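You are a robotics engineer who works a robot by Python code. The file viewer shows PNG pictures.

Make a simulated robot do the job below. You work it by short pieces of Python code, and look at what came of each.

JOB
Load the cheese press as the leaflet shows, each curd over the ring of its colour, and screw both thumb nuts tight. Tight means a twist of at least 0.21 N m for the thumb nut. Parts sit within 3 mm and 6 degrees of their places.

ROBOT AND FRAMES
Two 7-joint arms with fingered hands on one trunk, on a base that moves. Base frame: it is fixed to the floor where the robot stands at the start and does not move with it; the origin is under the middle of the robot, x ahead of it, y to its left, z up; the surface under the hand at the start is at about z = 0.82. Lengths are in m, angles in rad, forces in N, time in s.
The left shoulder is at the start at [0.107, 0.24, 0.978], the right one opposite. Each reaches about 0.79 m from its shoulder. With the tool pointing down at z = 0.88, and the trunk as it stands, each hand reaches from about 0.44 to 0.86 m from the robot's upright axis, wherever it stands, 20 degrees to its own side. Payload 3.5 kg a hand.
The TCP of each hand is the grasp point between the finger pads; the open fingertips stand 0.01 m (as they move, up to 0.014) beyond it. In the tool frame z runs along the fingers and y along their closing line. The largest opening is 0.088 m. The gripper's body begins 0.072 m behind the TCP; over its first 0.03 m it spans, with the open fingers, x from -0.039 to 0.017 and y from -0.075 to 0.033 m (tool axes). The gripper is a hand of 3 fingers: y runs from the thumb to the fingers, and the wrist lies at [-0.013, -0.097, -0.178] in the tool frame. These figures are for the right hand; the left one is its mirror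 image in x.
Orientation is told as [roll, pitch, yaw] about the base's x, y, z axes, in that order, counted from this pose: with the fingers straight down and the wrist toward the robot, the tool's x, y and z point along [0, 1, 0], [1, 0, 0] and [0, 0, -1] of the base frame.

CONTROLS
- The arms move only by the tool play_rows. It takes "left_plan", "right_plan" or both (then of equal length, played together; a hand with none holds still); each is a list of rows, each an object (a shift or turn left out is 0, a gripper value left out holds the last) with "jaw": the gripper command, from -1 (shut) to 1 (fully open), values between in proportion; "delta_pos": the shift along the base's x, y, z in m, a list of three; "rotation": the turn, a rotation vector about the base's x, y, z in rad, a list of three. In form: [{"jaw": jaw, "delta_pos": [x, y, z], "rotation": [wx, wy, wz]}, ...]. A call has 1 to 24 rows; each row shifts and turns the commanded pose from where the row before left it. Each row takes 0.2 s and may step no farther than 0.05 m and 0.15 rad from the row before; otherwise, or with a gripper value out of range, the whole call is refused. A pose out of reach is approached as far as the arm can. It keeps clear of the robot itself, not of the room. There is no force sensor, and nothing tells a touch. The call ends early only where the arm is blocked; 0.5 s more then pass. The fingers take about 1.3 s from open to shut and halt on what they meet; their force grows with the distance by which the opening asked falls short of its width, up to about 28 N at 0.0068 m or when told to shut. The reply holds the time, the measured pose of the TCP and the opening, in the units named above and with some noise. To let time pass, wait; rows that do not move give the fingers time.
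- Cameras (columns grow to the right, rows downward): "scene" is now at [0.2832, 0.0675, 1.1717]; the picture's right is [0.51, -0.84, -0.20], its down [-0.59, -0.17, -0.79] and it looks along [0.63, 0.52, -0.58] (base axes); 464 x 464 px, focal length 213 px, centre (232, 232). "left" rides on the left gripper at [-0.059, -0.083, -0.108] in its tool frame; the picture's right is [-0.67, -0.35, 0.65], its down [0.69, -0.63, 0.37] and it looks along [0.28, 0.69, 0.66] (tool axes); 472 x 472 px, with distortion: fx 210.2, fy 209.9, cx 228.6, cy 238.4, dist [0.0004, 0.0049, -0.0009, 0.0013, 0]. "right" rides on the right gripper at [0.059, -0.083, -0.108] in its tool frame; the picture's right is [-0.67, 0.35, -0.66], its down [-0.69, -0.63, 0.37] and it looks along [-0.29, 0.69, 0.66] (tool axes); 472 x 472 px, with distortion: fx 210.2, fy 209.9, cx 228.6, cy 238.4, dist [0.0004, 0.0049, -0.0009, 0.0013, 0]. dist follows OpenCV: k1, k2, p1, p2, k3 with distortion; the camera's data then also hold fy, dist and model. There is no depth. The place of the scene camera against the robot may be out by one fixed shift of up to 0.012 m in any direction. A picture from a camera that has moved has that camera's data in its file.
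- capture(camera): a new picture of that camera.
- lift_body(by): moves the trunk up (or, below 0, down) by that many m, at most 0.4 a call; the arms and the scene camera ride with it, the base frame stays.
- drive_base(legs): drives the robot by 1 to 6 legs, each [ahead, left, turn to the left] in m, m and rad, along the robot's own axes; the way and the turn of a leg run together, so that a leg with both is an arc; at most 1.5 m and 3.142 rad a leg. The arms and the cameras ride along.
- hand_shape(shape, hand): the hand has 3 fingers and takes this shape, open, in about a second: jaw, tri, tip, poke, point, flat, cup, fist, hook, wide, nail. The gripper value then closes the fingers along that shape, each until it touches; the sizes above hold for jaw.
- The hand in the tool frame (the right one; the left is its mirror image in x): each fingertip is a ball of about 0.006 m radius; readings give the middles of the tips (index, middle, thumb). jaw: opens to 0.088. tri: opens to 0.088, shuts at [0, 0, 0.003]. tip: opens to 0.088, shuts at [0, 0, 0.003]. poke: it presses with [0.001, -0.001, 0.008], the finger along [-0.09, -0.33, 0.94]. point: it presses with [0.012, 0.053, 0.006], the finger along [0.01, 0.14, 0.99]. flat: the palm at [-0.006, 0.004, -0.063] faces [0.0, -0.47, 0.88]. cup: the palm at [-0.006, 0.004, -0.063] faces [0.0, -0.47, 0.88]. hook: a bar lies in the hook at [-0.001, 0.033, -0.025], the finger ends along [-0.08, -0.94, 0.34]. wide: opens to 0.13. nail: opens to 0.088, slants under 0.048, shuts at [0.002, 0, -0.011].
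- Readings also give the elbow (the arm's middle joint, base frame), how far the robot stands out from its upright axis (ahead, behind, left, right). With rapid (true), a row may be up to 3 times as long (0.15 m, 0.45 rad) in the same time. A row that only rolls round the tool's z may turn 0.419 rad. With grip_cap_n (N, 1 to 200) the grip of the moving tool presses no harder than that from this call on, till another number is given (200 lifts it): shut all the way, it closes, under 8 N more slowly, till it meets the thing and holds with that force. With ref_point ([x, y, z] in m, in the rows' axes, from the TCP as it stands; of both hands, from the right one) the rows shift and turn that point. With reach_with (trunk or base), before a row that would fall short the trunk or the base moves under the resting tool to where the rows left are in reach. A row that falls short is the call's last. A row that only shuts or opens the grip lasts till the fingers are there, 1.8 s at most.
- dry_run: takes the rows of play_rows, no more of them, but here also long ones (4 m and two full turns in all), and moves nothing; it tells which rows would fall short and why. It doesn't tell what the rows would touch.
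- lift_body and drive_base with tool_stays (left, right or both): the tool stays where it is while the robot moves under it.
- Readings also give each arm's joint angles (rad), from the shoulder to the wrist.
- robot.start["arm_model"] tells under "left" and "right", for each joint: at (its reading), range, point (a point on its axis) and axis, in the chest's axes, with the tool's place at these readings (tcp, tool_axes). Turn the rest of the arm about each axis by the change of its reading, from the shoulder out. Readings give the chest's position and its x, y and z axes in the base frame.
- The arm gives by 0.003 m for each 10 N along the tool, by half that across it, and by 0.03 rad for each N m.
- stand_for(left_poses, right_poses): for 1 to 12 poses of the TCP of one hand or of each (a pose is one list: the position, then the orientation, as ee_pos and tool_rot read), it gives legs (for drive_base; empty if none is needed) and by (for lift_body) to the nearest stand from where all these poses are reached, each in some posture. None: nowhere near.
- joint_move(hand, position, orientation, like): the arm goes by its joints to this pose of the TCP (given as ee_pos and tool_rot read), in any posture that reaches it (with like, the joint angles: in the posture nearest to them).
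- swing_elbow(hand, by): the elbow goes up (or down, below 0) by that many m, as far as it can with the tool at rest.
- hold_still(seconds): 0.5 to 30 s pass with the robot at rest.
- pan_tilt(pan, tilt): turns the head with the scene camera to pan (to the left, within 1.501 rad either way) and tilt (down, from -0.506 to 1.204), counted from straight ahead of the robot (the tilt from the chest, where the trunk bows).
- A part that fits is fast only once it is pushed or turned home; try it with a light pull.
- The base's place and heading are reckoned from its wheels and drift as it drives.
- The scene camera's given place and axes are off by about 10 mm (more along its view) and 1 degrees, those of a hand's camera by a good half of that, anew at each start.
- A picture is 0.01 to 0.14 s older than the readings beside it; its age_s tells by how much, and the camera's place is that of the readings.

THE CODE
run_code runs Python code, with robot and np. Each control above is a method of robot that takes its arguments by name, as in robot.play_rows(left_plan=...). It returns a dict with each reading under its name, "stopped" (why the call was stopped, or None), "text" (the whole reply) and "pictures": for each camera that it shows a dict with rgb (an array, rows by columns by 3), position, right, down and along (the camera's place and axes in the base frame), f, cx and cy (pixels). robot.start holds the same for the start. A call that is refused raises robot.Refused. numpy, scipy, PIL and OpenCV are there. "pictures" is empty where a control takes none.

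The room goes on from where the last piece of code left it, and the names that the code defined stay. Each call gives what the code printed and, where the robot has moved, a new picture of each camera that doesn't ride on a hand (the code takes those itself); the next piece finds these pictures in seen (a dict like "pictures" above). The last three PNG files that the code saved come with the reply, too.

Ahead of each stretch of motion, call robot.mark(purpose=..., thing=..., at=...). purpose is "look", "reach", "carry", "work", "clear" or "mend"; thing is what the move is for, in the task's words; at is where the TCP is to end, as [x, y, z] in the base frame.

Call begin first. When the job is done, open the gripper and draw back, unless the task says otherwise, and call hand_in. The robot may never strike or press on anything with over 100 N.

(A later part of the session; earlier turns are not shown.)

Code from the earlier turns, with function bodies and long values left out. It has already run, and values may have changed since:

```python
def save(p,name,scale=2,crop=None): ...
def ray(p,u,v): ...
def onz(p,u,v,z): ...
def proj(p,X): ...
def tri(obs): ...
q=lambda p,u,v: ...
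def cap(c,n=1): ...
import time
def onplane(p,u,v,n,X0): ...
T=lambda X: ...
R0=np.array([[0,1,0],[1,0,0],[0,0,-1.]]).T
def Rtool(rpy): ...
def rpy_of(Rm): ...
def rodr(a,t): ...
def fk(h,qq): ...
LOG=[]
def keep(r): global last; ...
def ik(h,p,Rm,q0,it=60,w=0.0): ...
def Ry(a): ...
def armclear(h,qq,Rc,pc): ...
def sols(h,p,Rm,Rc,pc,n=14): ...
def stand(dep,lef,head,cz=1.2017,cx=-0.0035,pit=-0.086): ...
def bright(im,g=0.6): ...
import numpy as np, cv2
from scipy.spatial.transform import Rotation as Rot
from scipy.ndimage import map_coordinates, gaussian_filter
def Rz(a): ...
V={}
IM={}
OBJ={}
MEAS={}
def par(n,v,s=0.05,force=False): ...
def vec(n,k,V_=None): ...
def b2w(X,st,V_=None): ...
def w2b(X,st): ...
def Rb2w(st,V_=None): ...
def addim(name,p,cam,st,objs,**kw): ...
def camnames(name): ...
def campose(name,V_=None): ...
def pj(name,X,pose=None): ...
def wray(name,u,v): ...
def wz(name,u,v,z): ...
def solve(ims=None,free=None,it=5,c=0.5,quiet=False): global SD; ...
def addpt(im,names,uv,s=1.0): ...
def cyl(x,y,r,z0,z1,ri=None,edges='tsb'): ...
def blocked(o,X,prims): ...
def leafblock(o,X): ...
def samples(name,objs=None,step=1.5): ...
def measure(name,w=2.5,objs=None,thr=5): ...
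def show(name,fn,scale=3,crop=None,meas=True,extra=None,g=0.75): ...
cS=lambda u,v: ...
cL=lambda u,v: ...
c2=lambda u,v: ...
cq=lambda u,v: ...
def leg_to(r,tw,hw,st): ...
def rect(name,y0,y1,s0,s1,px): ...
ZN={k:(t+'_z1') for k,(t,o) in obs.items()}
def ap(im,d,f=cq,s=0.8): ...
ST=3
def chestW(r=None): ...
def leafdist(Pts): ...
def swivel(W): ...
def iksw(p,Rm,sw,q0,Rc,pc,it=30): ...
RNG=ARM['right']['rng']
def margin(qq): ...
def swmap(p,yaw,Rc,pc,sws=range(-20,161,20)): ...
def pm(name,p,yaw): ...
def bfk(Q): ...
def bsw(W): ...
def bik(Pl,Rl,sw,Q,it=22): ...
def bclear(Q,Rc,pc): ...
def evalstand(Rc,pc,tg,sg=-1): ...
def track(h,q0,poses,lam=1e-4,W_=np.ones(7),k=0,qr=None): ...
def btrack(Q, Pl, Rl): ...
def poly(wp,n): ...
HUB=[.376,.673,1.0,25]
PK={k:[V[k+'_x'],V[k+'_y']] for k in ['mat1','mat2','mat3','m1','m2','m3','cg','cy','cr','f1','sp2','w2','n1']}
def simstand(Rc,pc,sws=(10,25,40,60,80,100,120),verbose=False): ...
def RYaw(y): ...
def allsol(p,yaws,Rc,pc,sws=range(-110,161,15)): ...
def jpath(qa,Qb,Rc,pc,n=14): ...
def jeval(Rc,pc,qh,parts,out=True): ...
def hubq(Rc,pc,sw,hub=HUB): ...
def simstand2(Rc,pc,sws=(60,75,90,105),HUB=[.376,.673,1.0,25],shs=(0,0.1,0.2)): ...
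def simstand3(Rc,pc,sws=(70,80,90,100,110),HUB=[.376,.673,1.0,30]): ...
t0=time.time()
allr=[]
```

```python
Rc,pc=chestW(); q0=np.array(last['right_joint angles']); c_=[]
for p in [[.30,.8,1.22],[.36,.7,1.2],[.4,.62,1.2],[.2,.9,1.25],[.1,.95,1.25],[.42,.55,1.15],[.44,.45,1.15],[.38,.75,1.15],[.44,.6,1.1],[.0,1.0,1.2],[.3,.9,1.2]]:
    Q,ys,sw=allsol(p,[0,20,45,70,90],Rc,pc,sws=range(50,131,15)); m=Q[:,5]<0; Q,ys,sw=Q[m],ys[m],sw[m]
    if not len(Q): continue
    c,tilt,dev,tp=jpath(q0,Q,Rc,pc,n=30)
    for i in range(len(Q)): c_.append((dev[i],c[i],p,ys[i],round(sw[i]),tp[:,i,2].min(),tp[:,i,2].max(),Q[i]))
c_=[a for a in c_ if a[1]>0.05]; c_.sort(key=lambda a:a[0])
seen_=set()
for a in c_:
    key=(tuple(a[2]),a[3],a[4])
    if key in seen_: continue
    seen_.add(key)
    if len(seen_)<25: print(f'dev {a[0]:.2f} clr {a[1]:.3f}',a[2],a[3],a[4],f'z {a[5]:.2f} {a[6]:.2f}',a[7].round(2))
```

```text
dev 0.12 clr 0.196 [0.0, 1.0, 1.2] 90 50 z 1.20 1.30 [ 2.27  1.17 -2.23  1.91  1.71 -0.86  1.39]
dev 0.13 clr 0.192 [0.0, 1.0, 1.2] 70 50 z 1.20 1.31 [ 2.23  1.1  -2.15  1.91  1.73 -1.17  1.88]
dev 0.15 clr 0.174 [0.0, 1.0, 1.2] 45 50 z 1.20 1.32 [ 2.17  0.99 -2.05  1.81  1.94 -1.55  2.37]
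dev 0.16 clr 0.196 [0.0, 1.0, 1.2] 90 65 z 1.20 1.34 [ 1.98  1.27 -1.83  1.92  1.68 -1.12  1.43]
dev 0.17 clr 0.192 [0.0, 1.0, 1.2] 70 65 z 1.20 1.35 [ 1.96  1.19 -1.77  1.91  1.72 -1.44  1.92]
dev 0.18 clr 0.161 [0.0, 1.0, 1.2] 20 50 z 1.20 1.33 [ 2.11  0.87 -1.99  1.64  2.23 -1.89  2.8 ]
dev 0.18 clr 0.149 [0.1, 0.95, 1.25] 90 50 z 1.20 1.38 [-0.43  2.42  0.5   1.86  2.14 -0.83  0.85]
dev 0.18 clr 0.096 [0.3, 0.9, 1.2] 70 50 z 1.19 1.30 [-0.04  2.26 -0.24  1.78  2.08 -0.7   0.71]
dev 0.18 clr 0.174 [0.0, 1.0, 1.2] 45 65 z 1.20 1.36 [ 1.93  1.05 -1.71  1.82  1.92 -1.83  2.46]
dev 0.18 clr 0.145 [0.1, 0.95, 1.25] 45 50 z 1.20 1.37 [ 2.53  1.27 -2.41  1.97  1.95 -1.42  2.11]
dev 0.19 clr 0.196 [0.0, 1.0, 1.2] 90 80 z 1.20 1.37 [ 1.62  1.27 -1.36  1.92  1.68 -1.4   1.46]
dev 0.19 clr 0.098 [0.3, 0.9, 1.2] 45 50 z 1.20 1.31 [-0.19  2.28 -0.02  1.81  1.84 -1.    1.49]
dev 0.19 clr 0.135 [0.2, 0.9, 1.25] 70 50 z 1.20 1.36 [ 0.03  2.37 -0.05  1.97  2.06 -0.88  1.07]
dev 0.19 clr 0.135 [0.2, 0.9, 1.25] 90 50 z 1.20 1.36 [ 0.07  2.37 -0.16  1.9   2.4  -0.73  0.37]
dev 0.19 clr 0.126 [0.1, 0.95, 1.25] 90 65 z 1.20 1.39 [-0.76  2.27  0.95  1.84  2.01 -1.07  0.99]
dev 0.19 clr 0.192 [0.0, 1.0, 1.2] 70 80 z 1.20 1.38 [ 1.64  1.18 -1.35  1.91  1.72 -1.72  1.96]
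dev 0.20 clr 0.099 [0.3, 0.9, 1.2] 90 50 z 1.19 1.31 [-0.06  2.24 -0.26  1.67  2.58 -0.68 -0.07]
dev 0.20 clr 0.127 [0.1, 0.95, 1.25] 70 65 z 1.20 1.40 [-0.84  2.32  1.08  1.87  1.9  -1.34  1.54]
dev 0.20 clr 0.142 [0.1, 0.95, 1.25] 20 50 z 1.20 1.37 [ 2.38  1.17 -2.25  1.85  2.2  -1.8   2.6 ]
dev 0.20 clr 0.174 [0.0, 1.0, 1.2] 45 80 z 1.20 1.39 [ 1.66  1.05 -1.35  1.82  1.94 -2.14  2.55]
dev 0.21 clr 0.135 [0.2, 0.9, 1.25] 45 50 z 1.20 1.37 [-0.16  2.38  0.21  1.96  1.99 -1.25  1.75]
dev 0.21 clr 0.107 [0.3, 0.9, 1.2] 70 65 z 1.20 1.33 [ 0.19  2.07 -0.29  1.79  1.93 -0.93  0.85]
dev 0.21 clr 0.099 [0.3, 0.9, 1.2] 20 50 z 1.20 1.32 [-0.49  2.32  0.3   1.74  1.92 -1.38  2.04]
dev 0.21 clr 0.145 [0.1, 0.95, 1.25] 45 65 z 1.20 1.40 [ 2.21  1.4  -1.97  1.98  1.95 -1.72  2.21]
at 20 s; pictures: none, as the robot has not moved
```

```python
def simW(q0,wp,n=30,Rc=None,pc=None):
    if Rc is None: Rc,pc=chestW()
    P_=poly(wp,n); Qs,err=btrack(np.array([q0],float),((P_[:,:3]-pc)@Rc)[:,None],(Rc.T@RYaw(P_[:,3]))[:,None]); Qs=Qs[:,0]
    c,W=bclear(Qs,Rc,pc); mg=np.minimum(Qs-RNG[:,0],RNG[:,1]-Qs)
    return dict(Q=Qs,err=err[0],c=c,W=W,mg=mg.min(),j=np.unravel_index(mg.argmin(),mg.shape)[1]+1,sw=np.degrees(bsw(W)))
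def rep(s): print(f"err {s['err']:.4f} margin {s['mg']:.2f} j{s['j']} clear {s['c'].min():.3f} (end {s['c'][-1]:.3f}) sw {s['sw'][0]:.0f}->{s['sw'][-1]:.0f} elbow {s['W'][-1,3].round(2)}",s['Q'][-1].round(2))
for sw in [90,100]:
    qh=hubq(Rc,pc,sw,[.376,.673,1.0,30])
    for end in [[0.0,1.0,1.2,85],[0.1,0.96,1.2,75],[0.2,0.9,1.2,65],[-0.1,1.0,1.2,85]]:
        s=simW(qh,[[.376,.673,1.0,30],[.36,.8,1.15,45],[.25,.9,1.2,60],end]); rep(s)
        c,tilt,dev,tp=jpath(q0,s['Q'][-1:],Rc,pc,n=30); print('    ',end,c,tilt,dev,tp[:,0,2].min())
```

```text
err 0.0009 margin -0.08 j2 clear 0.045 (end 0.225) sw 89->52 elbow [0.17 0.68 1.46] [-0.93  2.64  1.02  1.75  1.83 -0.98  1.4 ]
     [0.0, 1.0, 1.2, 85] [0.1426] [121.7994] [0.2357] 1.1999895120251574
err 0.0006 margin 0.20 j1 clear 0.045 (end 0.185) sw 89->58 elbow [0.23 0.62 1.45] [-0.86  2.36  0.92  1.89  1.77 -1.08  1.46]
     [0.1, 0.96, 1.2, 75] [0.114] [122.2272] [0.1955] 1.1979514324377039
err 0.0004 margin 0.20 j1 clear 0.045 (end 0.165) sw 89->73 elbow [0.28 0.54 1.4 ] [-0.78  2.01  0.88  2.    1.73 -1.29  1.46]
     [0.2, 0.9, 1.2, 65] [0.0851] [126.0366] [0.2141] 1.1952476046045852
err 0.0012 margin -0.32 j2 clear 0.045 (end 0.226) sw 89->46 elbow [0.1  0.71 1.47] [-0.91  2.88  1.09  1.69  1.86 -1.05  1.62]
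     [-0.1, 1.0, 1.2, 85] [0.1554] [122.4363] [0.324] 1.19999843285767
err 0.0012 margin -0.13 j2 clear 0.045 (end 0.225) sw 99->45 elbow [0.15 0.68 1.48] [-0.82  2.69  0.86  1.76  1.88 -0.87  1.36]
     [0.0, 1.0, 1.2, 85] [0.1488] [119.4763] [0.231] 1.199989517706676
err 0.0008 margin 0.15 j2 clear 0.045 (end 0.185) sw 99->52 elbow [0.21 0.62 1.47] [-0.71  2.42  0.73  1.9   1.79 -0.97  1.43]
     [0.1, 0.96, 1.2, 75] [0.114] [119.4904] [0.1892] 1.1982141299006213
err 0.0004 margin 0.31 j1 clear 0.045 (end 0.165) sw 99->71 elbow [0.28 0.54 1.41] [-0.57  2.03  0.66  2.01  1.74 -1.26  1.45]
     [0.2, 0.9, 1.2, 65] [0.0851] [124.1339] [0.2132] 1.195887371564649
err 0.0015 margin -0.37 j2 clear 0.045 (end 0.225) sw 99->39 elbow [0.08 0.71 1.49] [-0.81  2.93  0.95  1.7   1.92 -0.94  1.57]
     [-0.1, 1.0, 1.2, 85] [0.1605] [120.3155] [0.3215] 1.1999985169780645
at 20 s; pictures: none, as the robot has not moved
```

```python
lib2=r'''
CMD={}
def setcmd(r=None):
    r=r or last; CMD['p']=np.array(r['right_ee_pos'],float); CMD['R']=Rtool(r['right_tool_rot'])
def toolW(r=None):
    r=r or last; return b2w(r['right_ee_pos'],ST), Rb2w(ST)@Rtool(r['right_tool_rot'])
def cmdW():
    Rm=Rb2w(ST)@CMD['R']; return np.r_[b2w(CMD['p'],ST),np.degrees(rpy_of(Rm)[2])]
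TILT=np.zeros(3)
def plan(wps,v=0.2,w=0.65,jaw=None,ease=True,jaw_at=0):
    # wps: [x,y,z,yaw deg(,speed)] in table axes
    pts=[cmdW()]+[np.array(a[:4],float) for a in wps]; vs=[a[4] if len(a)>4 else v for a in wps]
    Ts=np.r_[0,np.cumsum([max(np.linalg.norm(b[:3]-a[:3])/s,abs(np.radians(b[3]-a[3]))/w,1e-4) for a,b,s in zip(pts,pts[1:],vs)])]
    Tt=Ts[-1]; n=max(1,int(np.ceil(Tt/0.2-1e-6)))
    if ease and n>=3: wt=np.r_[0.5,np.ones(n-1),0.5]
    else: wt=np.ones(n)
    t=np.cumsum(wt)/wt.sum()*Tt; Pp=np.array(pts); P_=np.stack([np.interp(t,Ts,Pp[:,i]) for i in range(4)],1)
    rows=[]; p=CMD['p'].copy(); Rm=CMD['R'].copy()
    for i,a in enumerate(P_):
        pn=w2b(a[:3],ST); Rn=Rb2w(ST).T@Rz(np.radians(a[3]))@R0@Rot.from_rotvec(TILT).as_matrix()
        row=dict(delta_pos=[float(x) for x in pn-p],rotation=[float(x) for x in Rot.from_matrix(Rn@Rm.T).as_rotvec()])
        if jaw is not None and i>=jaw_at: row['jaw']=float(jaw)
        rows.append(row); p,Rm=pn,Rn
    return rows,P_
def status(tag=''):
    p,Rm=toolW(); Rc,pc=chestW(); qq=np.array(last['right_joint angles']); c,W=bclear(qq[None],Rc,pc)
    e=Rot.from_matrix(CMD['R'].T@Rtool(last['right_tool_rot'])).as_rotvec()
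    print(tag,'t',last['time_s'],'tcp',p,f'yaw {np.degrees(rpy_of(Rm)[2]):.1f}','err mm',((p-cmdW()[:3])*1000).round(1),'mrad',(e*1000).round(0),'gap',last['right_finger_gap'],'q',qq.round(2),f'sw {np.degrees(bsw(W))[0]:.0f} clr {c[0]:.3f}',last['stopped'] or '')
def play(rows,**kw):
    for i in range(0,len(rows),24):
        part=rows[i:i+24]; q0=last['right_joint angles']; r=keep(robot.play_rows(right_plan=part,**kw))
        LOG.append((q0,part,r['right_joint angles'],r['chest axes'],r['chest position'],CMD['p'].copy(),CMD['R'].copy()))
        for a in part:
            CMD['p']=CMD['p']+a.get('delta_pos',np.zeros(3)); CMD['R']=Rot.from_rotvec(a.get('rotation',np.zeros(3))).as_matrix()@CMD['R']
        if r['stopped']:
            print('STOPPED',r['stopped'],r['text'][:400]); status(); setcmd(); raise RuntimeError('stopped')
    return r
def check(wps,**kw):
    rows,P_=plan(wps,**kw); s=simW(last['right_joint angles'],[cmdW()]+list(P_),n=3*len(P_)+2); rep(s)
    t=robot.dry_run(right_plan=rows[:24])['text'].split('\n')[0]; print(len(rows),t); return s,t
def go(wps,cap_n=None,tag='',**kw):
    rows,P_=plan(wps,**kw); r=play(rows,**({'grip_cap_n':cap_n} if cap_n else {})); status(tag); return r
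def mark(purpose,thing,at): robot.mark(purpose=purpose,thing=thing,at=[float(x) for x in w2b(np.array(at[:3],float),ST)])
def jawv(gap): return float(np.clip(2*gap/0.088-1,-1,1))
'''
open('lib2.py','w').write(lib2); exec(lib2)
tgt=np.array([0.1,0.96,1.2]); Rt=Rb2w(ST).T@Rz(np.radians(75))@R0
mark('reach','blue drain mat',[0.44,0.37,0.84])
r=keep(robot.joint_move(hand='right',position=list(w2b(tgt,ST)),orientation=list(rpy_of(Rt)),like=[-0.78,2.39,0.82,1.9,1.78,-1.02,1.44]))
print(r['text']); CMD['p']=w2b(tgt,ST); CMD['R']=Rt; status()
s,t=check([[.25,.9,1.19,58],[.35,.79,1.11,42]])
```

```text
time_s: 25.0
left_ee_pos: [-0.4615, 0.5898, 1.207]
left_tool_rot: [0.0, 0.0, 1.847]
left_finger_gap: 0.0875
left_shape: jaw
left_fingertips: [[-0.0054, 0.0496, 0.0019], [0.008, 0.0504, 0.0035], [0.0002, -0.0502, 0.001]]
left_joint angles: [-0.456, 1.573, 0.798, 2.121, 1.932, -1.491, 0.894]
left_elbow: [-0.4693, 0.2148, 1.3042]
right_ee_pos: [0.2321, 0.9103, 1.1996]
right_tool_rot: [-0.004, -0.002, 1.631]
right_finger_gap: 0.0878
right_shape: jaw
right_fingertips: [[0.0055, 0.0493, 0.002], [-0.0089, 0.0497, 0.0031], [-0.0005, -0.0496, 0.0008]]
right_joint angles: [-0.791, 2.358, 0.841, 1.908, 1.766, -1.038, 1.436]
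right_elbow: [0.4563, 0.6205, 1.4569]
trunk travel left (down, up): [-0.358, 0.097]
robot x, y, heading: [0.0569, 0.3694, 1.851]
stands out: [0.534, 0.252, 0.606, 0.532]
chest position: [0.0585, 0.3485, 1.283]
chest axes: [[-0.2736, 0.9615, -0.0275], [-0.9618, -0.2737, -0.0004], [-0.0079, 0.0264, 0.9996]]
head pan, tilt: [-1.347, 0.852]
 t 25.0 tcp [0.1004 0.9607 1.1996] yaw 75.3 err mm [ 0.4  0.7 -0.4] mrad [-2. -4. -4.] gap 0.0878 q [-0.79  2.36  0.84  1.91  1.77 -1.04  1.44] sw 57 clr 0.186 
err 0.0002 margin 0.19 j2 clear 0.121 (end 0.121) sw 56->87 elbow [0.3  0.43 1.3 ] [-0.81  1.49  0.77  2.02  1.43 -1.41  1.5 ]
10 every row is in reach
at 25 s; pictures: scene
```

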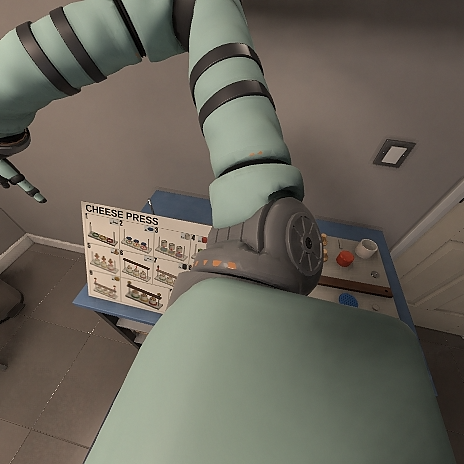

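```python
go([[.25,.9,1.19,58],[.36,.78,1.10,42]],v=0.22)
ALL=['mat1','mat2','mat3','m1','m2','m3','cg','cy','cr','f1','f2','f3','sp1','sp2','w1','w2','n1','n2']
def shot(name,n=4,objs=None):
    p=cap('right',n); addim(name,p,'right',ST,objs or [],r=dict(last)); return p
p=shot('A1'); save(p,'right.png',3)
```

```text
t 28.0 tcp [0.3605 0.7822 1.1002] yaw 42.1 err mm [0.5 2.2 0.2] mrad [-1.  1. -1.] gap 0.0878 q [-0.84  1.45  0.77  2.01  1.4  -1.37  1.44] sw 88 clr 0.115
at 28 s; pictures: scene, right.png
```

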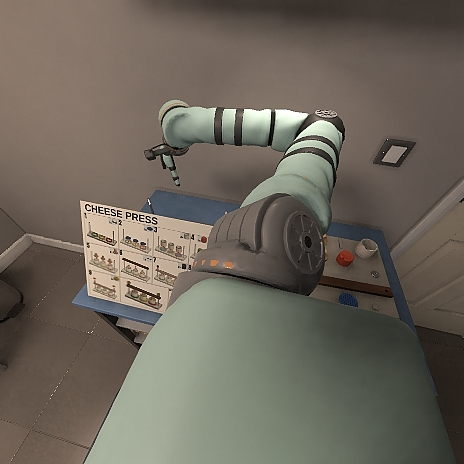

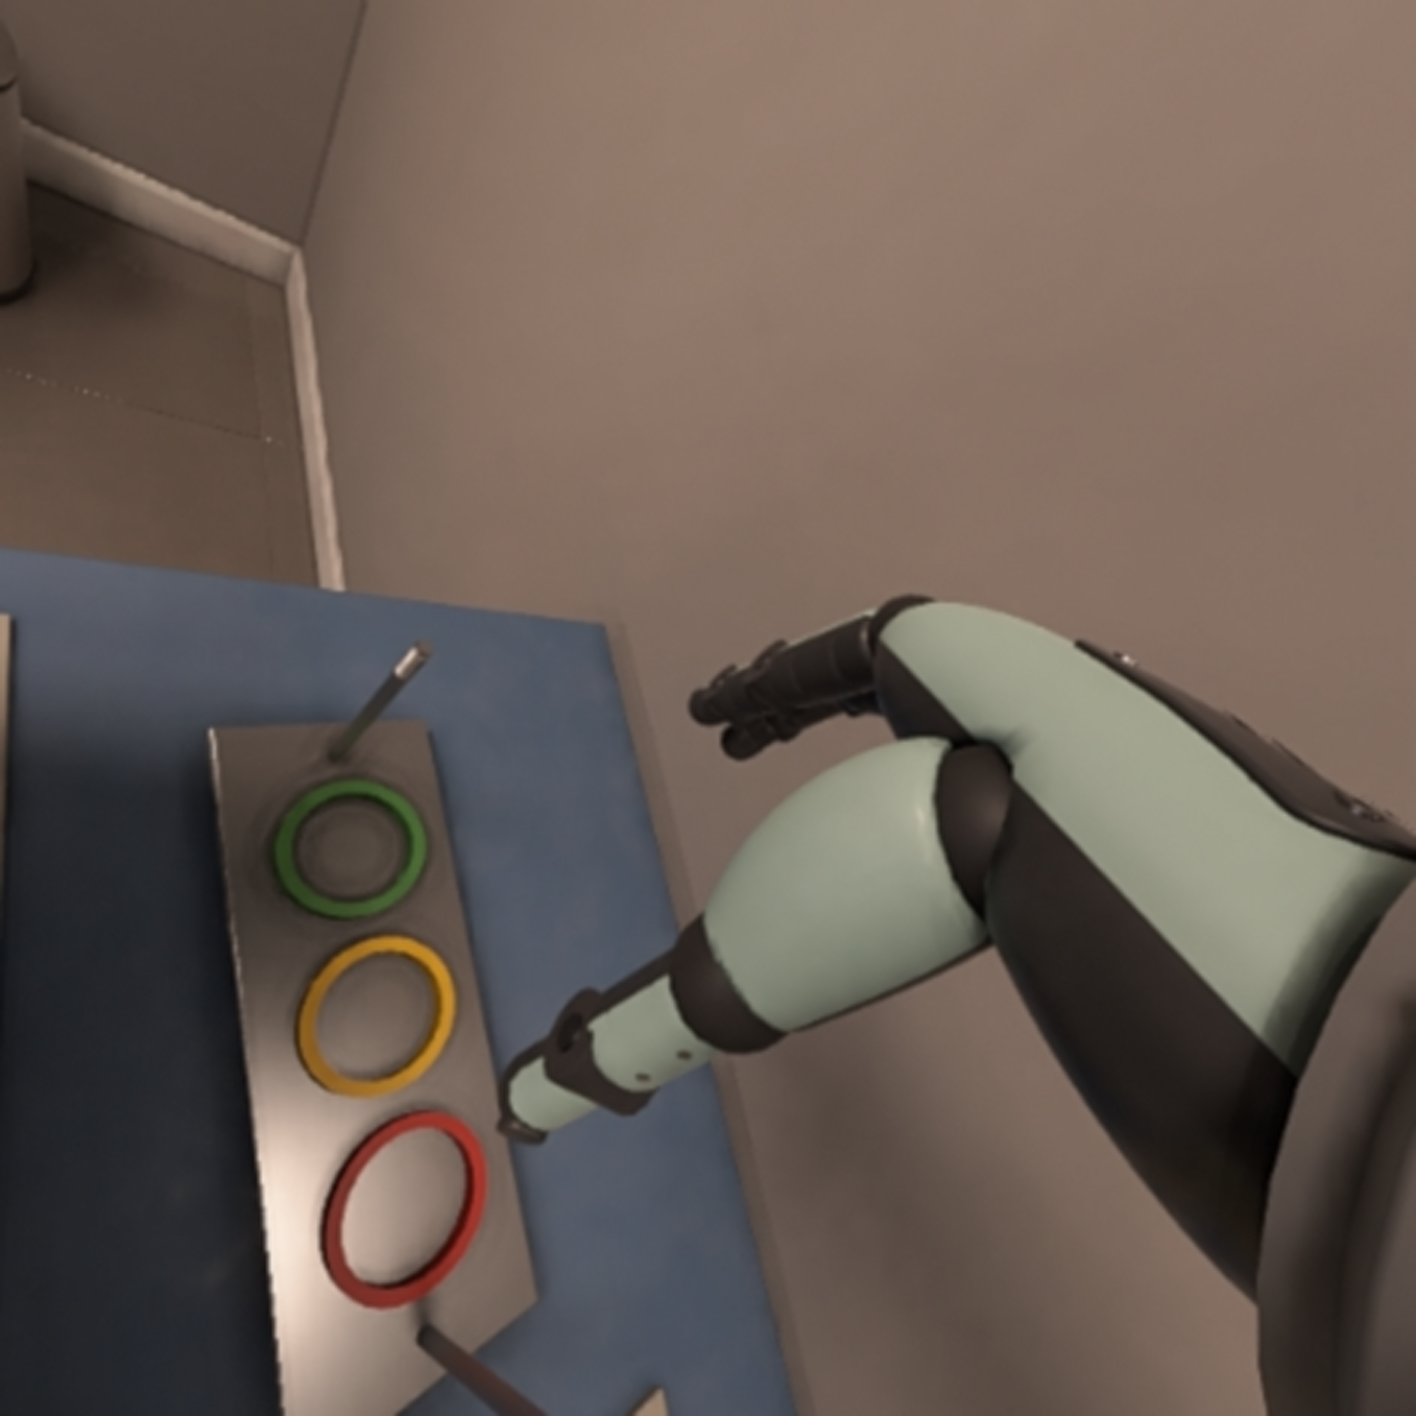

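```python
def handmask(name,extra=0):
    I=IM[name]; r=I['r']; m=np.zeros((472,472),np.uint8); Rt=Rb2w(I['st'])@Rtool(r['right_tool_rot']); pt=b2w(r['right_ee_pos'],I['st'])
    tips=pj(name,np.array(r['right_fingertips'])@Rt.T+pt)
    cv2.fillPoly(m,[np.array([[286,200],[305,192],[370,210],[471,275],[471,471],[412,471],[412,435],[360,385],[325,322],[310,255],[286,228]])],1)
    def cap_(a,b,r0,r1):
        for t in np.linspace(0,1,25): c=np.array(a)*(1-t)+np.array(b)*t; cv2.circle(m,tuple(int(x) for x in c),int(r0+(r1-r0)*t+extra),1,-1)
    b=np.array([305,285]); mid=b+(tips[2]-b)*0.4
    cap_(b,mid,42,36); cap_(mid,tips[2],30,17); cap_([300,215],tips[0],20,13); cap_([300,222],tips[1],20,13)
    I['mask']=m>0
def shot(name,n=4,objs=None):
    p=cap('right',n); addim(name,p,'right',ST,objs if objs is not None else LIVE,r=dict(last)); handmask(name); return p
for n,(v,s) in dict(mat_r=(.028,.01),mat_z0=(.836,.01),mould_r=(.029,.01),mould_ri=(.0245,.01),curd_r=(.022,.01),fol_r=(.008,.01),fd_r=(.022,.01),fd_z1=(.835,.01),fd_z0=(.829,.01),sp_r=(.009,.01),sp_ri=(.004,.01),wa_r=(.012,.01),wa_z0=(.829,.003),nut_r=(.013,.01),nut_z0=(.834,.01),nut_ri=(.0035,.003),hole_r=(.0045,.003),bar_z0=(.828,.01),ring_r=(.035,.01),ring_ri=(.029,.01),base_z=(.835,.01),rod_r=(.004,.002),curd_z0=(.826,.01)).items(): par(n,v,s)
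for k in ['mat1','mat2','mat3']: OBJ[k]=[cyl(k+'_x',k+'_y','mat_r','mat_z0','mat_z1',edges='tb')]
for k in ['m1','m2','m3']: OBJ[k]=[cyl(k+'_x',k+'_y','mould_r','zb','mould_z1',ri='mould_ri',edges='tsi')]
for k in ['cg','cy','cr']: OBJ[k]=[cyl(k+'_x',k+'_y','curd_r','curd_z0','curd_z1',edges='tsb')]
for k in ['f1','f2','f3']: OBJ[k]=[cyl(k+'_x',k+'_y','fol_r','fd_z1','fol_z1',edges='ts'),cyl(k+'_x',k+'_y','fd_r','fd_z0','fd_z1',edges='tb')]
par('sp_z0',.826,.01)
for k in ['sp1','sp2']: OBJ[k]=[cyl(k+'_x',k+'_y','sp_r','sp_z0','sp_z1',edges='tsb')]
for k in ['w1','w2']: OBJ[k]=[cyl(k+'_x',k+'_y','wa_r','wa_z0','wa_z1',edges='tf')]
for k in ['n1','n2']: OBJ[k]=[cyl(k+'_x',k+'_y','nut_r','nut_z0','nut_z1',edges='tb')]
c3=lambda u,v:((u+.5)/3-.5,(v+.5)/3-.5)
par('rg_x',.376,.1);par('rg_y',.85,.1);par('rodL_x',.376,.1);par('rodL_y',.9,.1); par('tBL_x',.59,.1); par('tBL_y',1.0,.1)
ZN.update(rg='ring_z1',rodL='rod_z1')
ap('A1',dict(rg=(351,847),ry=(378,1015),rr=(405,1209),rodL=(423,650)),c3)
addpt('A1',['rodR_x','rodR_y','base_z'],c3(424,1334)); addpt('A1',['rodL_x','rodL_y','base_z'],c3(336,752)); addpt('S2',['rodR_x','rodR_y','base_z'],c2(377,337))
ap('S',dict(rg=(219,563)))
sd=solve(it=8)
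for k in ['rr','ry','rg','rodR','rodL']: print(k,V[k+'_x'],V[k+'_y'])
print(V['rod_z1'],V['base_z'],V['ring_z1'],vec('st3_',3))
for k in ['rr','ry','rg']: OBJ[k]=[cyl(k+'_x',k+'_y','ring_r','base_z','ring_z1',ri='ring_ri',edges='tb')]
for k in ['rodR','rodL']: OBJ[k]=[cyl(k+'_x',k+'_y','rod_r','base_z','rod_z1',edges='s')]
PRESS=['rr','ry','rg','rodR','rodL']; LIVE=ALL+PRESS
for n in ['S','S2','S3','A1']: IM[n]['objs']=list(LIVE)
IM['L']['objs']=[k for k in ALL if k!='f1']; IM['R']['objs']=list(ALL); IM['R2']['objs']=['mat2','m3','cr','f2','f3','w2','m1']; IM['S5']['objs']=['m1','m3','cr','f2','f3','w2','mat2']
IM['S3']['objs']=ALL+['rr']; handmask('A1')
EIM=['S','S2','S3','L','R','R2','S5','A1']
for w in [2.5,2,1.5]:
    for n in EIM: measure(n,w)
    sd=solve(it=3)
def dims(): print({k:round(float(V[k]),4) for k in V if k.split('_')[-1] in('z0','z1','r','ri','z') or k in('zb','zt')})
dims()
show('S','a.png',5,(70,175,365,345)); show('A1','b.png',4,(50,190,350,472)); show('L','c.png',5,(205,75,472,330))
```

```text
{'S': (64, 0.16), 'S2': (40, 0.22), 'S3': (56, 0.24), 'L': (42, 0.18), 'R': (32, 0.25), 'R2': (26, 0.26), 'S5': (20, 0.25), 'R3': (2, 0.71), 'A1': (12, 0.14)}
rr 0.37253188857775565 0.6683626133636966
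ry 0.3711738638005548 0.7545052424094999
rg 0.36767376252166034 0.8405158401043852
rodR 0.3765044281659403 0.6159200189780533
rodL 0.3682373581007684 0.8959148026416928
0.9694621059284017 0.8350916240375571 0.8434468950354211 [0.0115 0.0098 0.032 ]
{'S': (980, 0.19), 'S2': (503, 0.22), 'S3': (602, 0.21), 'L': (785, 0.21), 'R': (672, 0.23), 'R2': (300, 0.26), 'S5': (236, 0.18), 'R3': (2, 0.87), 'A1': (359, 0.56)}
{'S': (977, 0.15), 'S2': (508, 0.18), 'S3': (584, 0.18), 'L': (786, 0.18), 'R': (668, 0.17), 'R2': (295, 0.21), 'S5': (229, 0.17), 'R3': (2, 0.93), 'A1': (356, 0.56)}
{'S': (976, 0.15), 'S2': (509, 0.17), 'S3': (587, 0.16), 'L': (787, 0.17), 'R': (663, 0.16), 'R2': (297, 0.21), 'S5': (231, 0.16), 'R3': (2, 0.97), 'A1': (313, 0.36)}
{'zb': 0.8237, 'zt': 0.8173, 'mat_z1': 0.8383, 'mould_z1': 0.8748, 'curd_z1': 0.8638, 'fol_z1': 0.8653, 'sp_z1': 0.8461, 'wa_z1': 0.8269, 'nut_z1': 0.8403, 'bar_z1': 0.8389, 'ring_z1': 0.8408, 'rod_z1': 0.9697, 'mat_r': 0.0292, 'mat_z0': 0.8365, 'mould_r': 0.029, 'mould_ri': 0.0251, 'curd_r': 0.0244, 'fol_r': 0.0098, 'fd_r': 0.0233, 'fd_z1': 0.8354, 'fd_z0': 0.8259, 'sp_r': 0.0097, 'sp_ri': 0.004, 'wa_r': 0.014, 'wa_z0': 0.829, 'nut_r': 0.0145, 'nut_z0': 0.8316, 'nut_ri': 0.0035, 'hole_r': 0.0045, 'bar_z0': 0.828, 'ring_r': 0.0357, 'ring_ri': 0.029, 'base_z': 0.8312, 'rod_r': 0.0038, 'curd_z0': 0.829, 'sp_z0': 0.827}
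at 28 s; pictures: a.png, b.png, c.png
```

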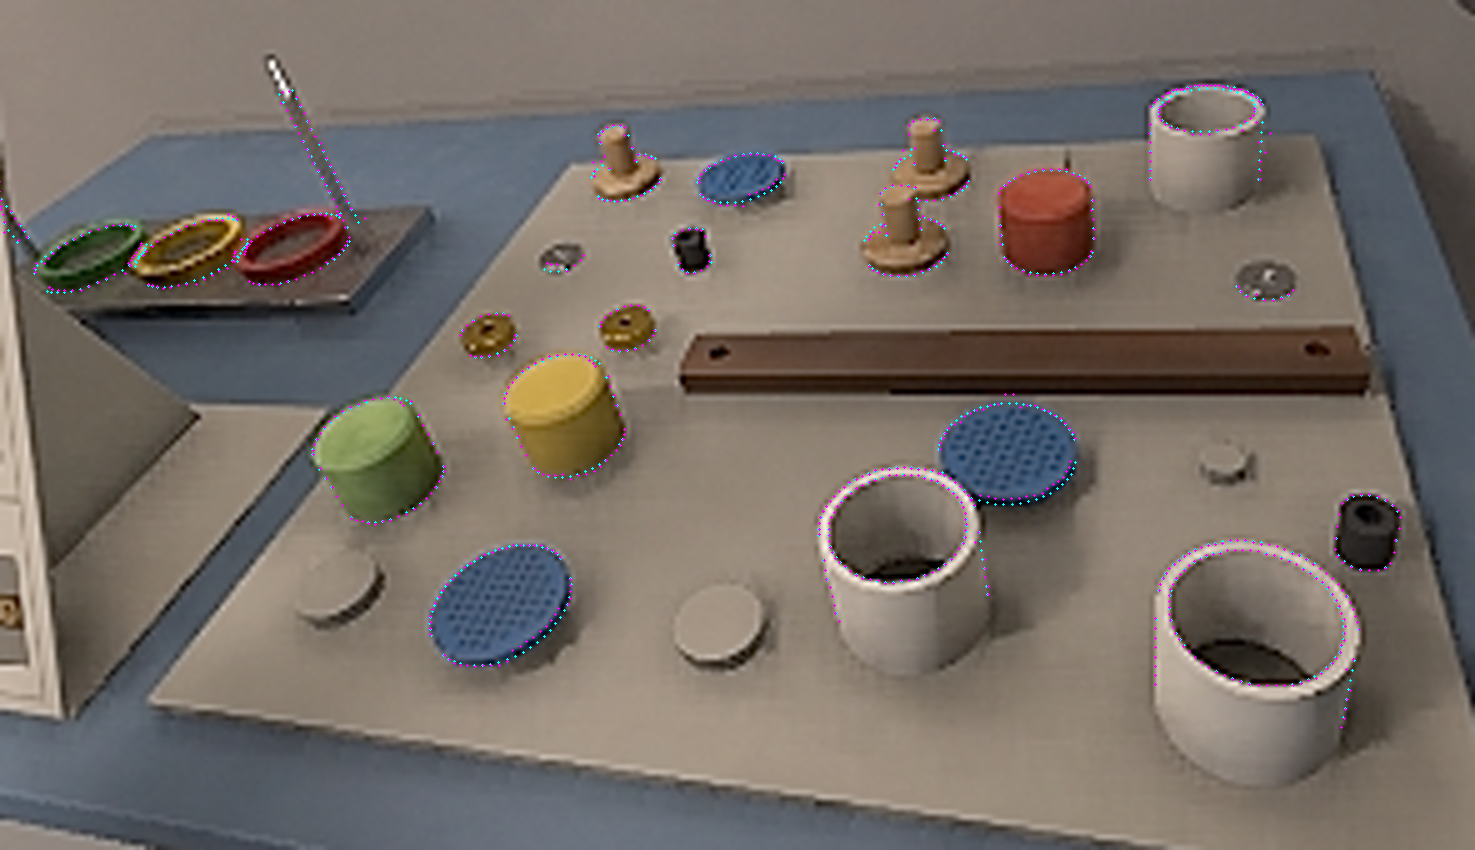

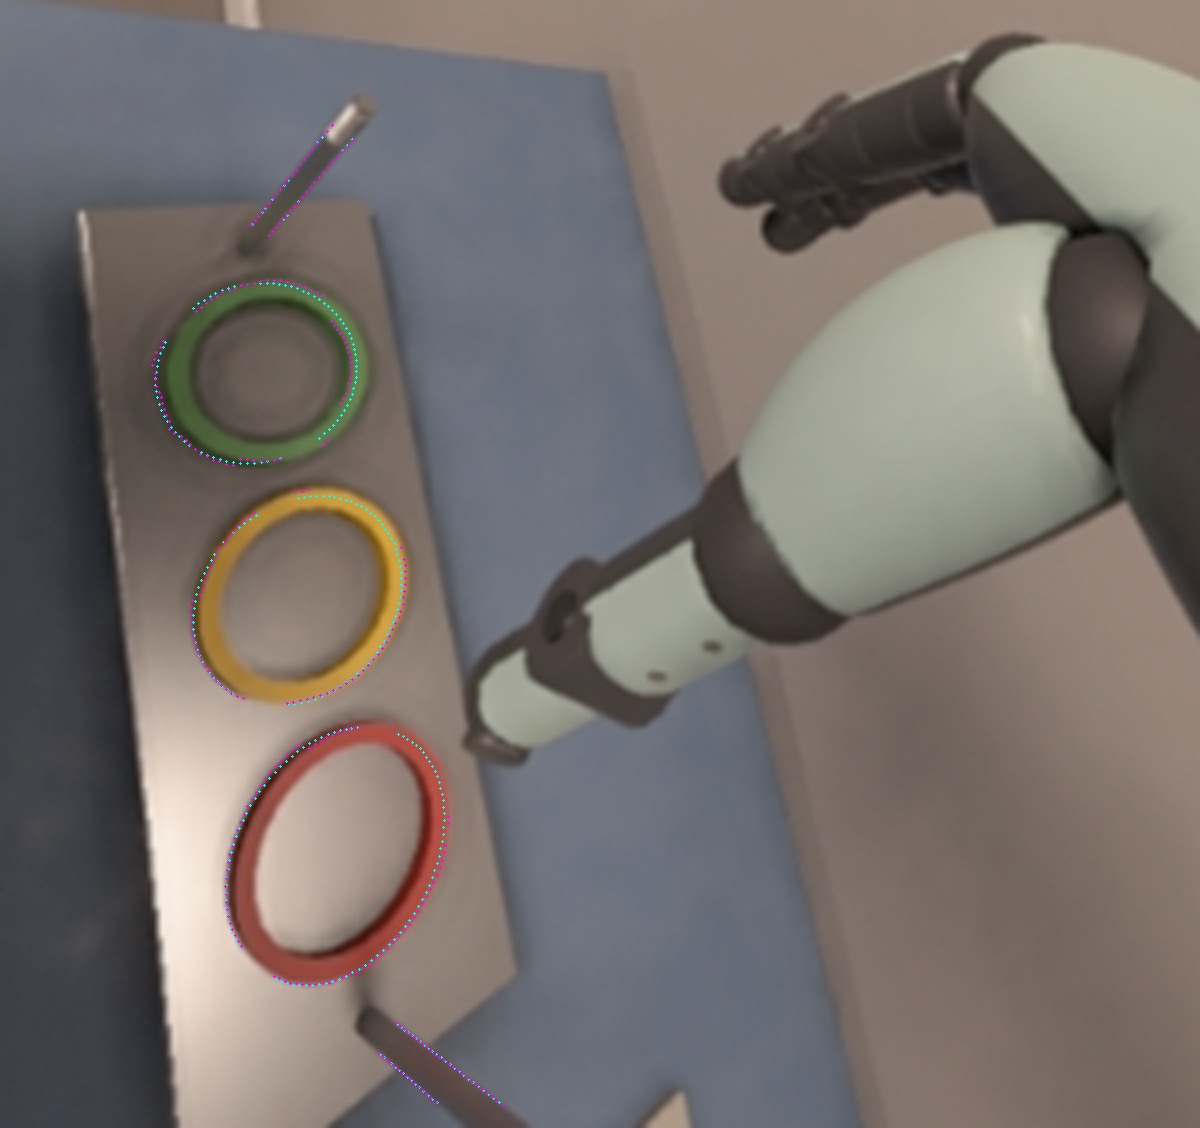

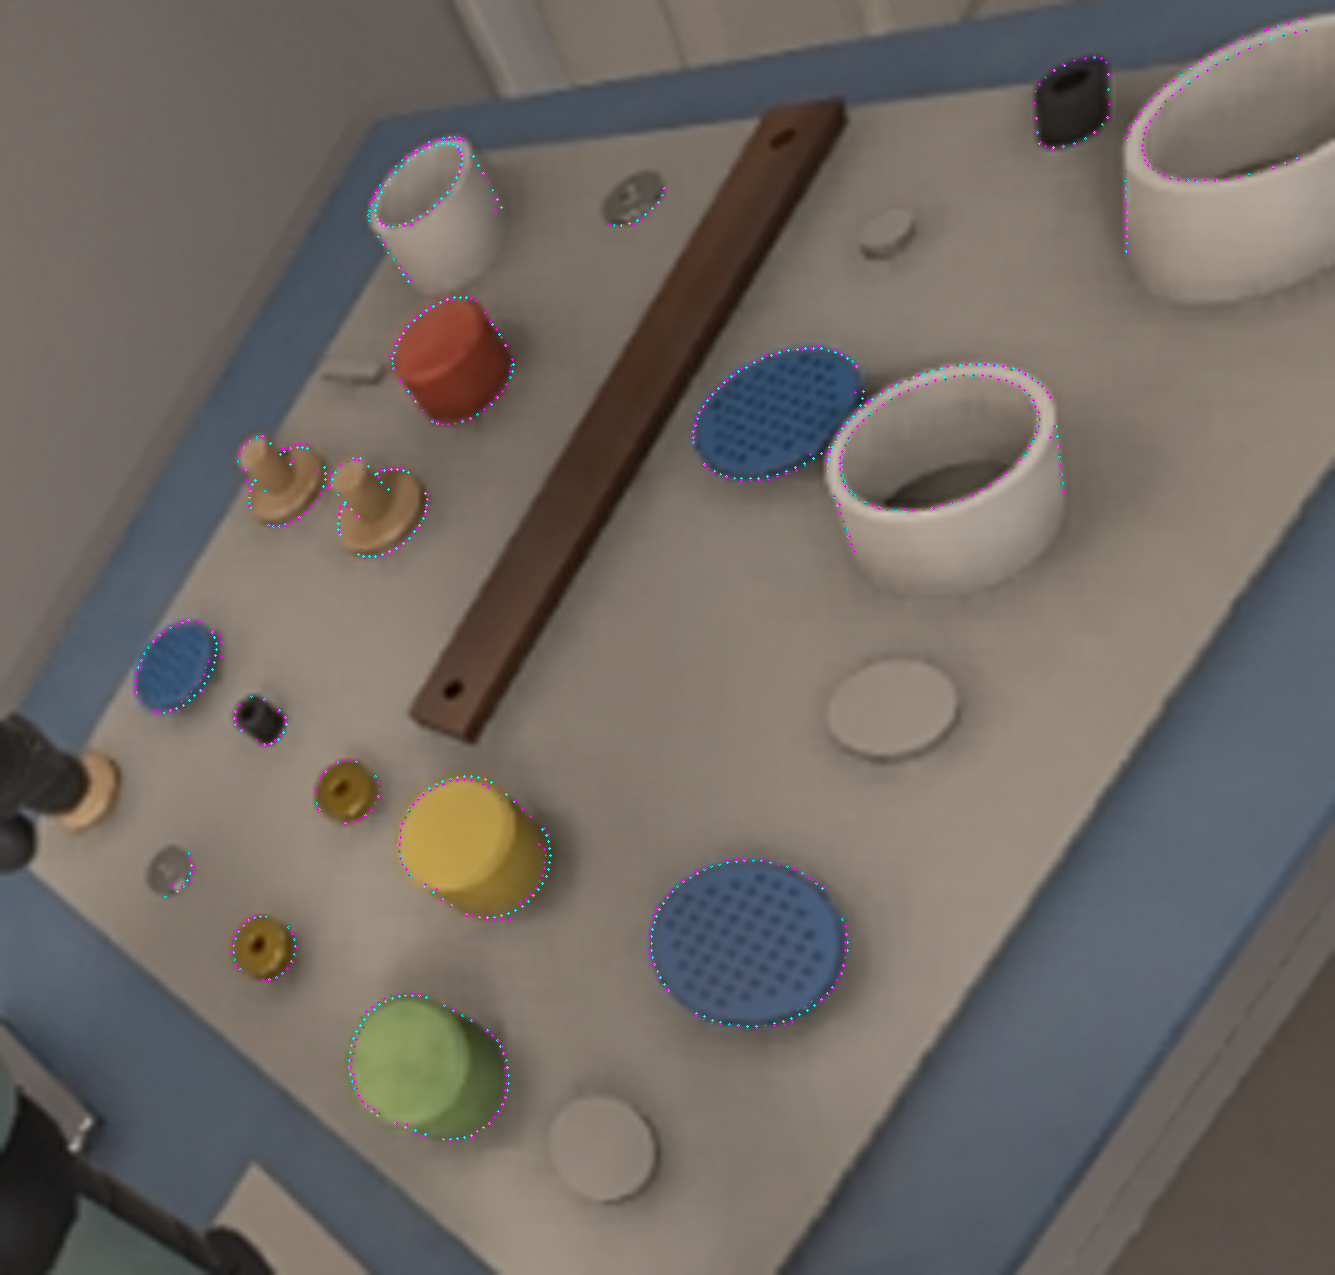

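```python
def xy(k): return np.array([V[k+'_x'],V[k+'_y']])
m=xy('mat3'); print(m)
s,t=check([[.41,.60,1.04,20],[m[0]-0.005,m[1]+0.07,0.97,0],[m[0],m[1],0.90,-10],[m[0],m[1],0.84,-10]])
go([[.41,.60,1.04,20],[m[0]-0.005,m[1]+0.07,0.97,0]],v=0.22,jaw=jawv(0.076))
p=shot('A2'); show('A2','right.png',3,meas=False)
```

```text
[0.4407 0.3639]
err 0.0004 margin 0.00 j1 clear 0.095 (end 0.182) sw 88->97 elbow [0.1  0.27 1.13] [-0.94  0.44  0.75  1.54  0.7  -0.89  1.22]
15 every row is in reach
 t 30.6 tcp [0.4373 0.4327 0.9698] yaw -0.0 err mm [ 1.6 -1.3 -0.2] mrad [3. 3. 1.] gap 0.0748 q [-0.9   0.41  1.07  1.92  1.02 -1.4   1.09] sw 115 clr 0.131
at 31 s; pictures: scene, right.png
```

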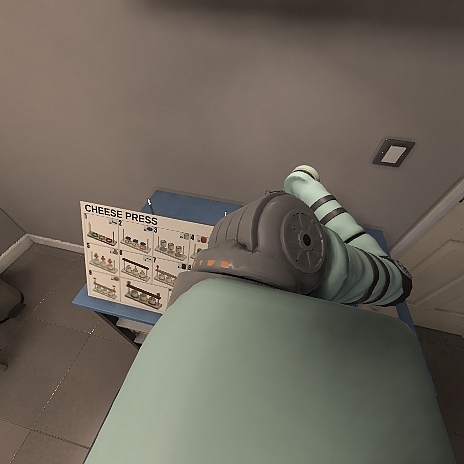

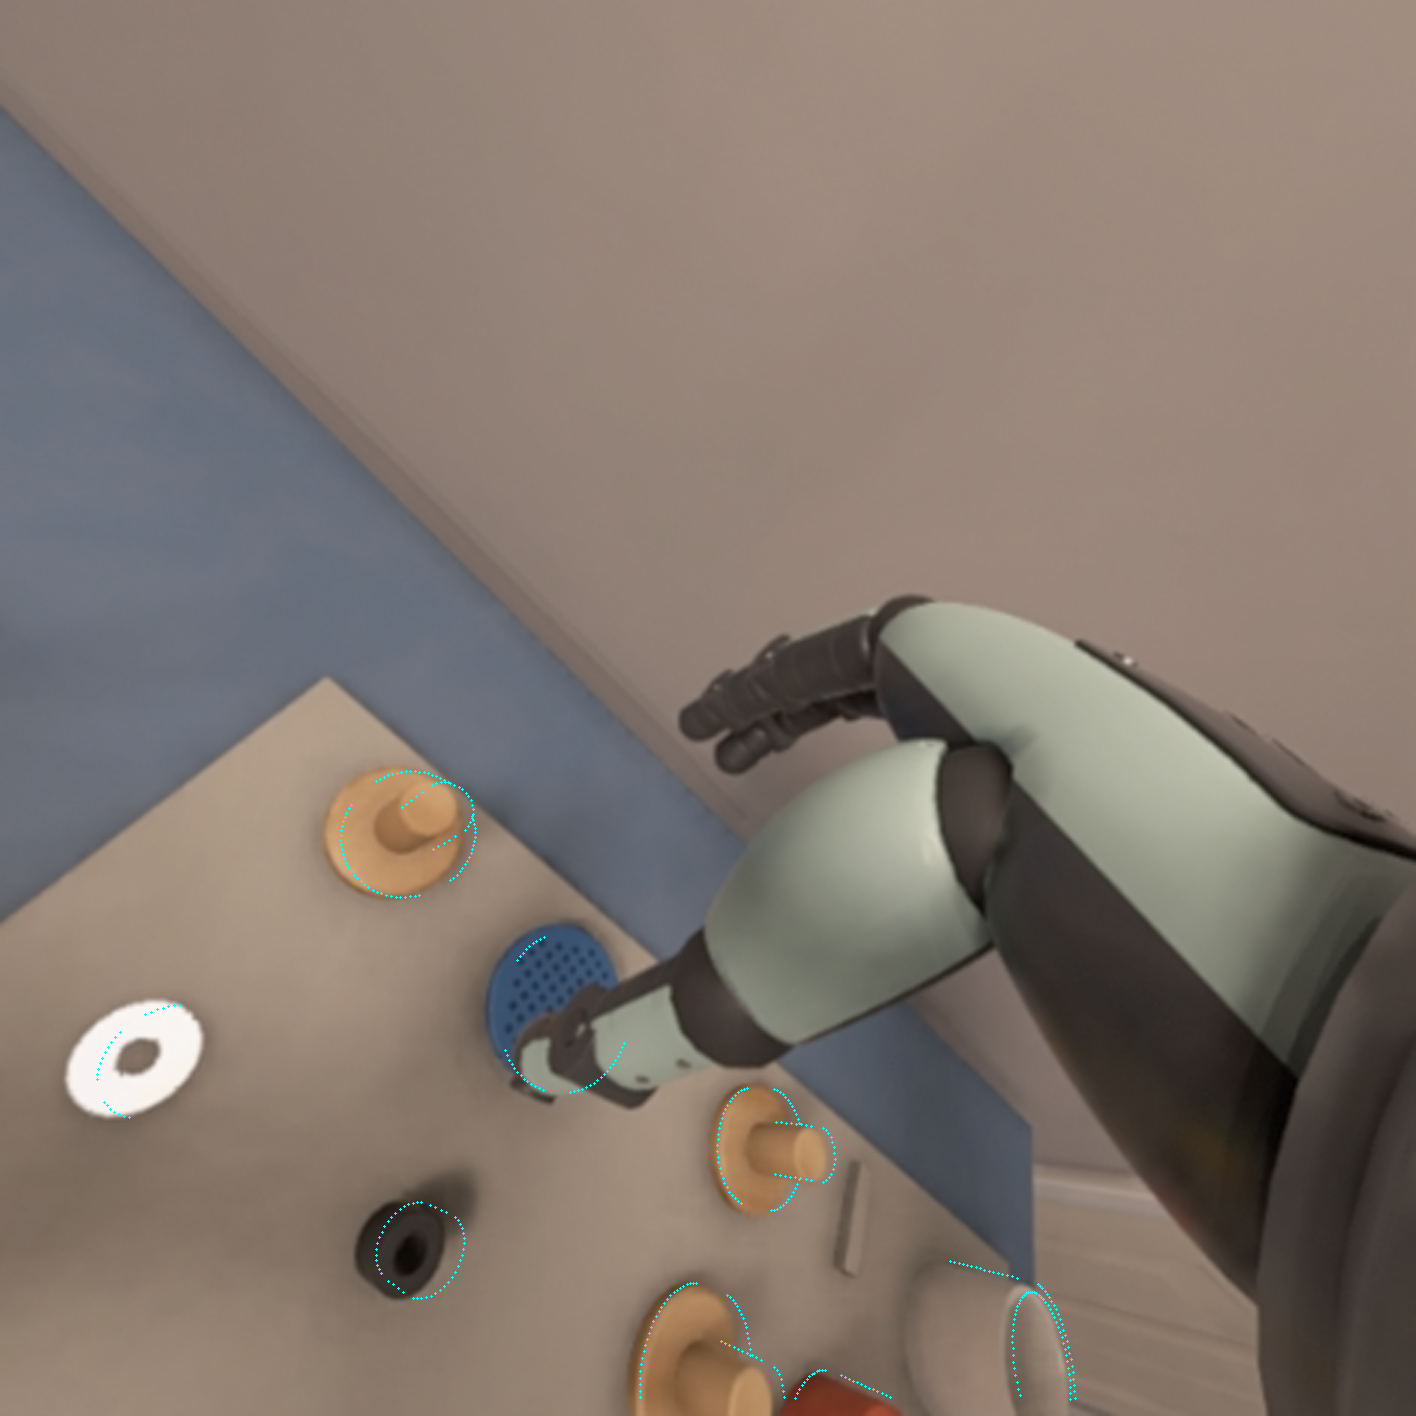

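```python
lib3=r'''
def prof(im,b,s):
    tn=np.c_[-b['n'][:,1],b['n'][:,0]]; pr=0
    for dt in [-0.6,0,0.6]:
        Q=b['u'][:,None]+s[None,:,None]*b['n'][:,None]+dt*tn[:,None]
        pr=pr+np.stack([map_coordinates(im[...,c],[Q[...,1],Q[...,0]],order=1,mode='nearest') for c in range(3)],-1)/3
    return pr
def measure(name,w=2.5,objs=None,thr=4):
    I=IM[name]; im=gaussian_filter(I['p']['rgb'].astype(float),(0.5,0.5,0)); out=[]
    s=np.arange(-w-1,w+1.01,0.25); ss=s[2:-2]
    for b in samples(name,objs):
        pr=prof(im,b,s); d=pr[:,4:]-pr[:,:-4]; g=np.linalg.norm(d,axis=2)
        mid=0.5*(pr[:,4:]+pr[:,:-4]); mid/=np.linalg.norm(mid,axis=2,keepdims=True)+1e-6
        ch=np.linalg.norm(d-(d*mid).sum(2,keepdims=True)*mid,axis=2)
        col=b['obj'][:3] in('mat','fol') or b['obj'][:2] in('rr','ry','rg','cg','cy','cr','f1','f2','f3','n1','n2')
        if col and b['kind']!='f': g=np.sqrt((0.35*g)**2+(1.6*ch)**2)
        g=gaussian_filter(g,(0,1.0),mode='nearest')
        pk=np.zeros_like(g); pk[:,1:-1]=(g[:,1:-1]>=g[:,:-2])&(g[:,1:-1]>g[:,2:])
        sc=g*pk*np.exp(-0.5*(ss/(0.8*w))**2); j=np.clip(sc.argmax(1),1,len(ss)-2); a=np.arange(len(j))
        ok=(sc.max(1)>0)&(g[a,j]>thr); y0,y1,y2=g[a,j-1],g[a,j],g[a,j+1]
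        off=ss[j]+0.25*np.clip(0.5*(y0-y2)/(y0-2*y1+y2-1e-9),-1,1)
        if ok.sum()<2: continue
        out.append(dict(obj=b['obj'],kind=b['kind'],names=b['names'],B=[x[ok] for x in b['B']],n=b['n'][ok],m=(b['u']+off[:,None]*b['n'])[ok],s=max(0.4,0.15*np.sqrt(ok.sum()))/b['w']))
    MEAS[name]=[b for b in MEAS.get(name,[]) if objs is not None and b['obj'] not in objs]+out
def refit(ims,ws=(4,2.5,1.5),allim=True,**kw):
    for i,w in enumerate(ws):
        for n in ims: measure(n,w)
        sd=solve(ims=None if allim else ims,it=3,c=max(0.4,w/4),quiet=i<len(ws)-1,**kw)
    return sd
'''
open('lib3.py','w').write(lib3); exec(lib3)
for k in ['w1','w2']: OBJ[k]=[cyl(k+'_x',k+'_y','wa_r','zb','wa_z1',edges='tf')]
for k in ['rr','ry','rg']: OBJ[k]=[cyl(k+'_x',k+'_y','ring_r','base_z','ring_z1',ri='ring_ri',edges='tb')]
ap('A2',dict(w1=(137,1057),sp1=(410,1251),f1=(428,810),f3=(808,1153),f2=(750,1400),bBL=(327,677),tBR=(1032,1126)),c3,0.6)
MEAS['A1']=[]
sd=solve(it=5); EIM.append('A2')
sd=refit(EIM,(3,2,1.5,1.5)); dims()
print(vec('right_m',6),[round(sd[f'right_m{i}'],4) for i in range(6)],vec('st3_',3))
for k in PRESS+['mat3']: print(k,xy(k),round(sd[k+'_x'],4))
show('A2','a.png',4,(0,200,380,472)); show('A1','b.png',4,(50,190,350,472))
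```

```text
{'S': (976, 0.15), 'S2': (509, 0.17), 'S3': (587, 0.17), 'L': (787, 0.17), 'R': (663, 0.15), 'R2': (297, 0.21), 'S5': (231, 0.16), 'R3': (2, 1.75), 'A1': (12, 0.49), 'A2': (14, 0.2)}
{'S': (1001, 0.14), 'S2': (516, 0.14), 'S3': (602, 0.15), 'L': (814, 0.15), 'R': (687, 0.16), 'R2': (311, 0.21), 'S5': (241, 0.14), 'R3': (2, 1.23), 'A1': (290, 0.19), 'A2': (515, 0.15)}
{'zb': 0.824, 'zt': 0.8171, 'mat_z1': 0.838, 'mould_z1': 0.8751, 'curd_z1': 0.8647, 'fol_z1': 0.8659, 'sp_z1': 0.8465, 'wa_z1': 0.8288, 'nut_z1': 0.8407, 'bar_z1': 0.8393, 'ring_z1': 0.8442, 'rod_z1': 0.971, 'mat_r': 0.0288, 'mat_z0': 0.8356, 'mould_r': 0.029, 'mould_ri': 0.0251, 'curd_r': 0.0242, 'fol_r': 0.01, 'fd_r': 0.0246, 'fd_z1': 0.8346, 'fd_z0': 0.8288, 'sp_r': 0.0098, 'sp_ri': 0.004, 'wa_r': 0.0144, 'wa_z0': 0.829, 'nut_r': 0.0138, 'nut_z0': 0.8322, 'nut_ri': 0.0035, 'hole_r': 0.0045, 'bar_z0': 0.828, 'ring_r': 0.0329, 'ring_ri': 0.029, 'base_z': 0.8336, 'rod_r': 0.0038, 'curd_z0': 0.8298, 'sp_z0': 0.8275}
[ 0.0096  0.0019  0.0059 -0.007  -0.0148  0.0012] [np.float64(0.0019), np.float64(0.0014), np.float64(0.0016), np.float64(0.0014), np.float64(0.0013), np.float64(0.0013)] [0.0051 0.0059 0.0269]
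rr [0.3705 0.6648] 0.0021
ry [0.3679 0.7498] 0.0022
rg [0.3656 0.835 ] 0.0023
rodR [0.3734 0.6117] 0.0021
rodL [0.3676 0.8919] 0.0024
mat3 [0.4428 0.3639] 0.0021
at 31 s; pictures: a.png, b.png
```

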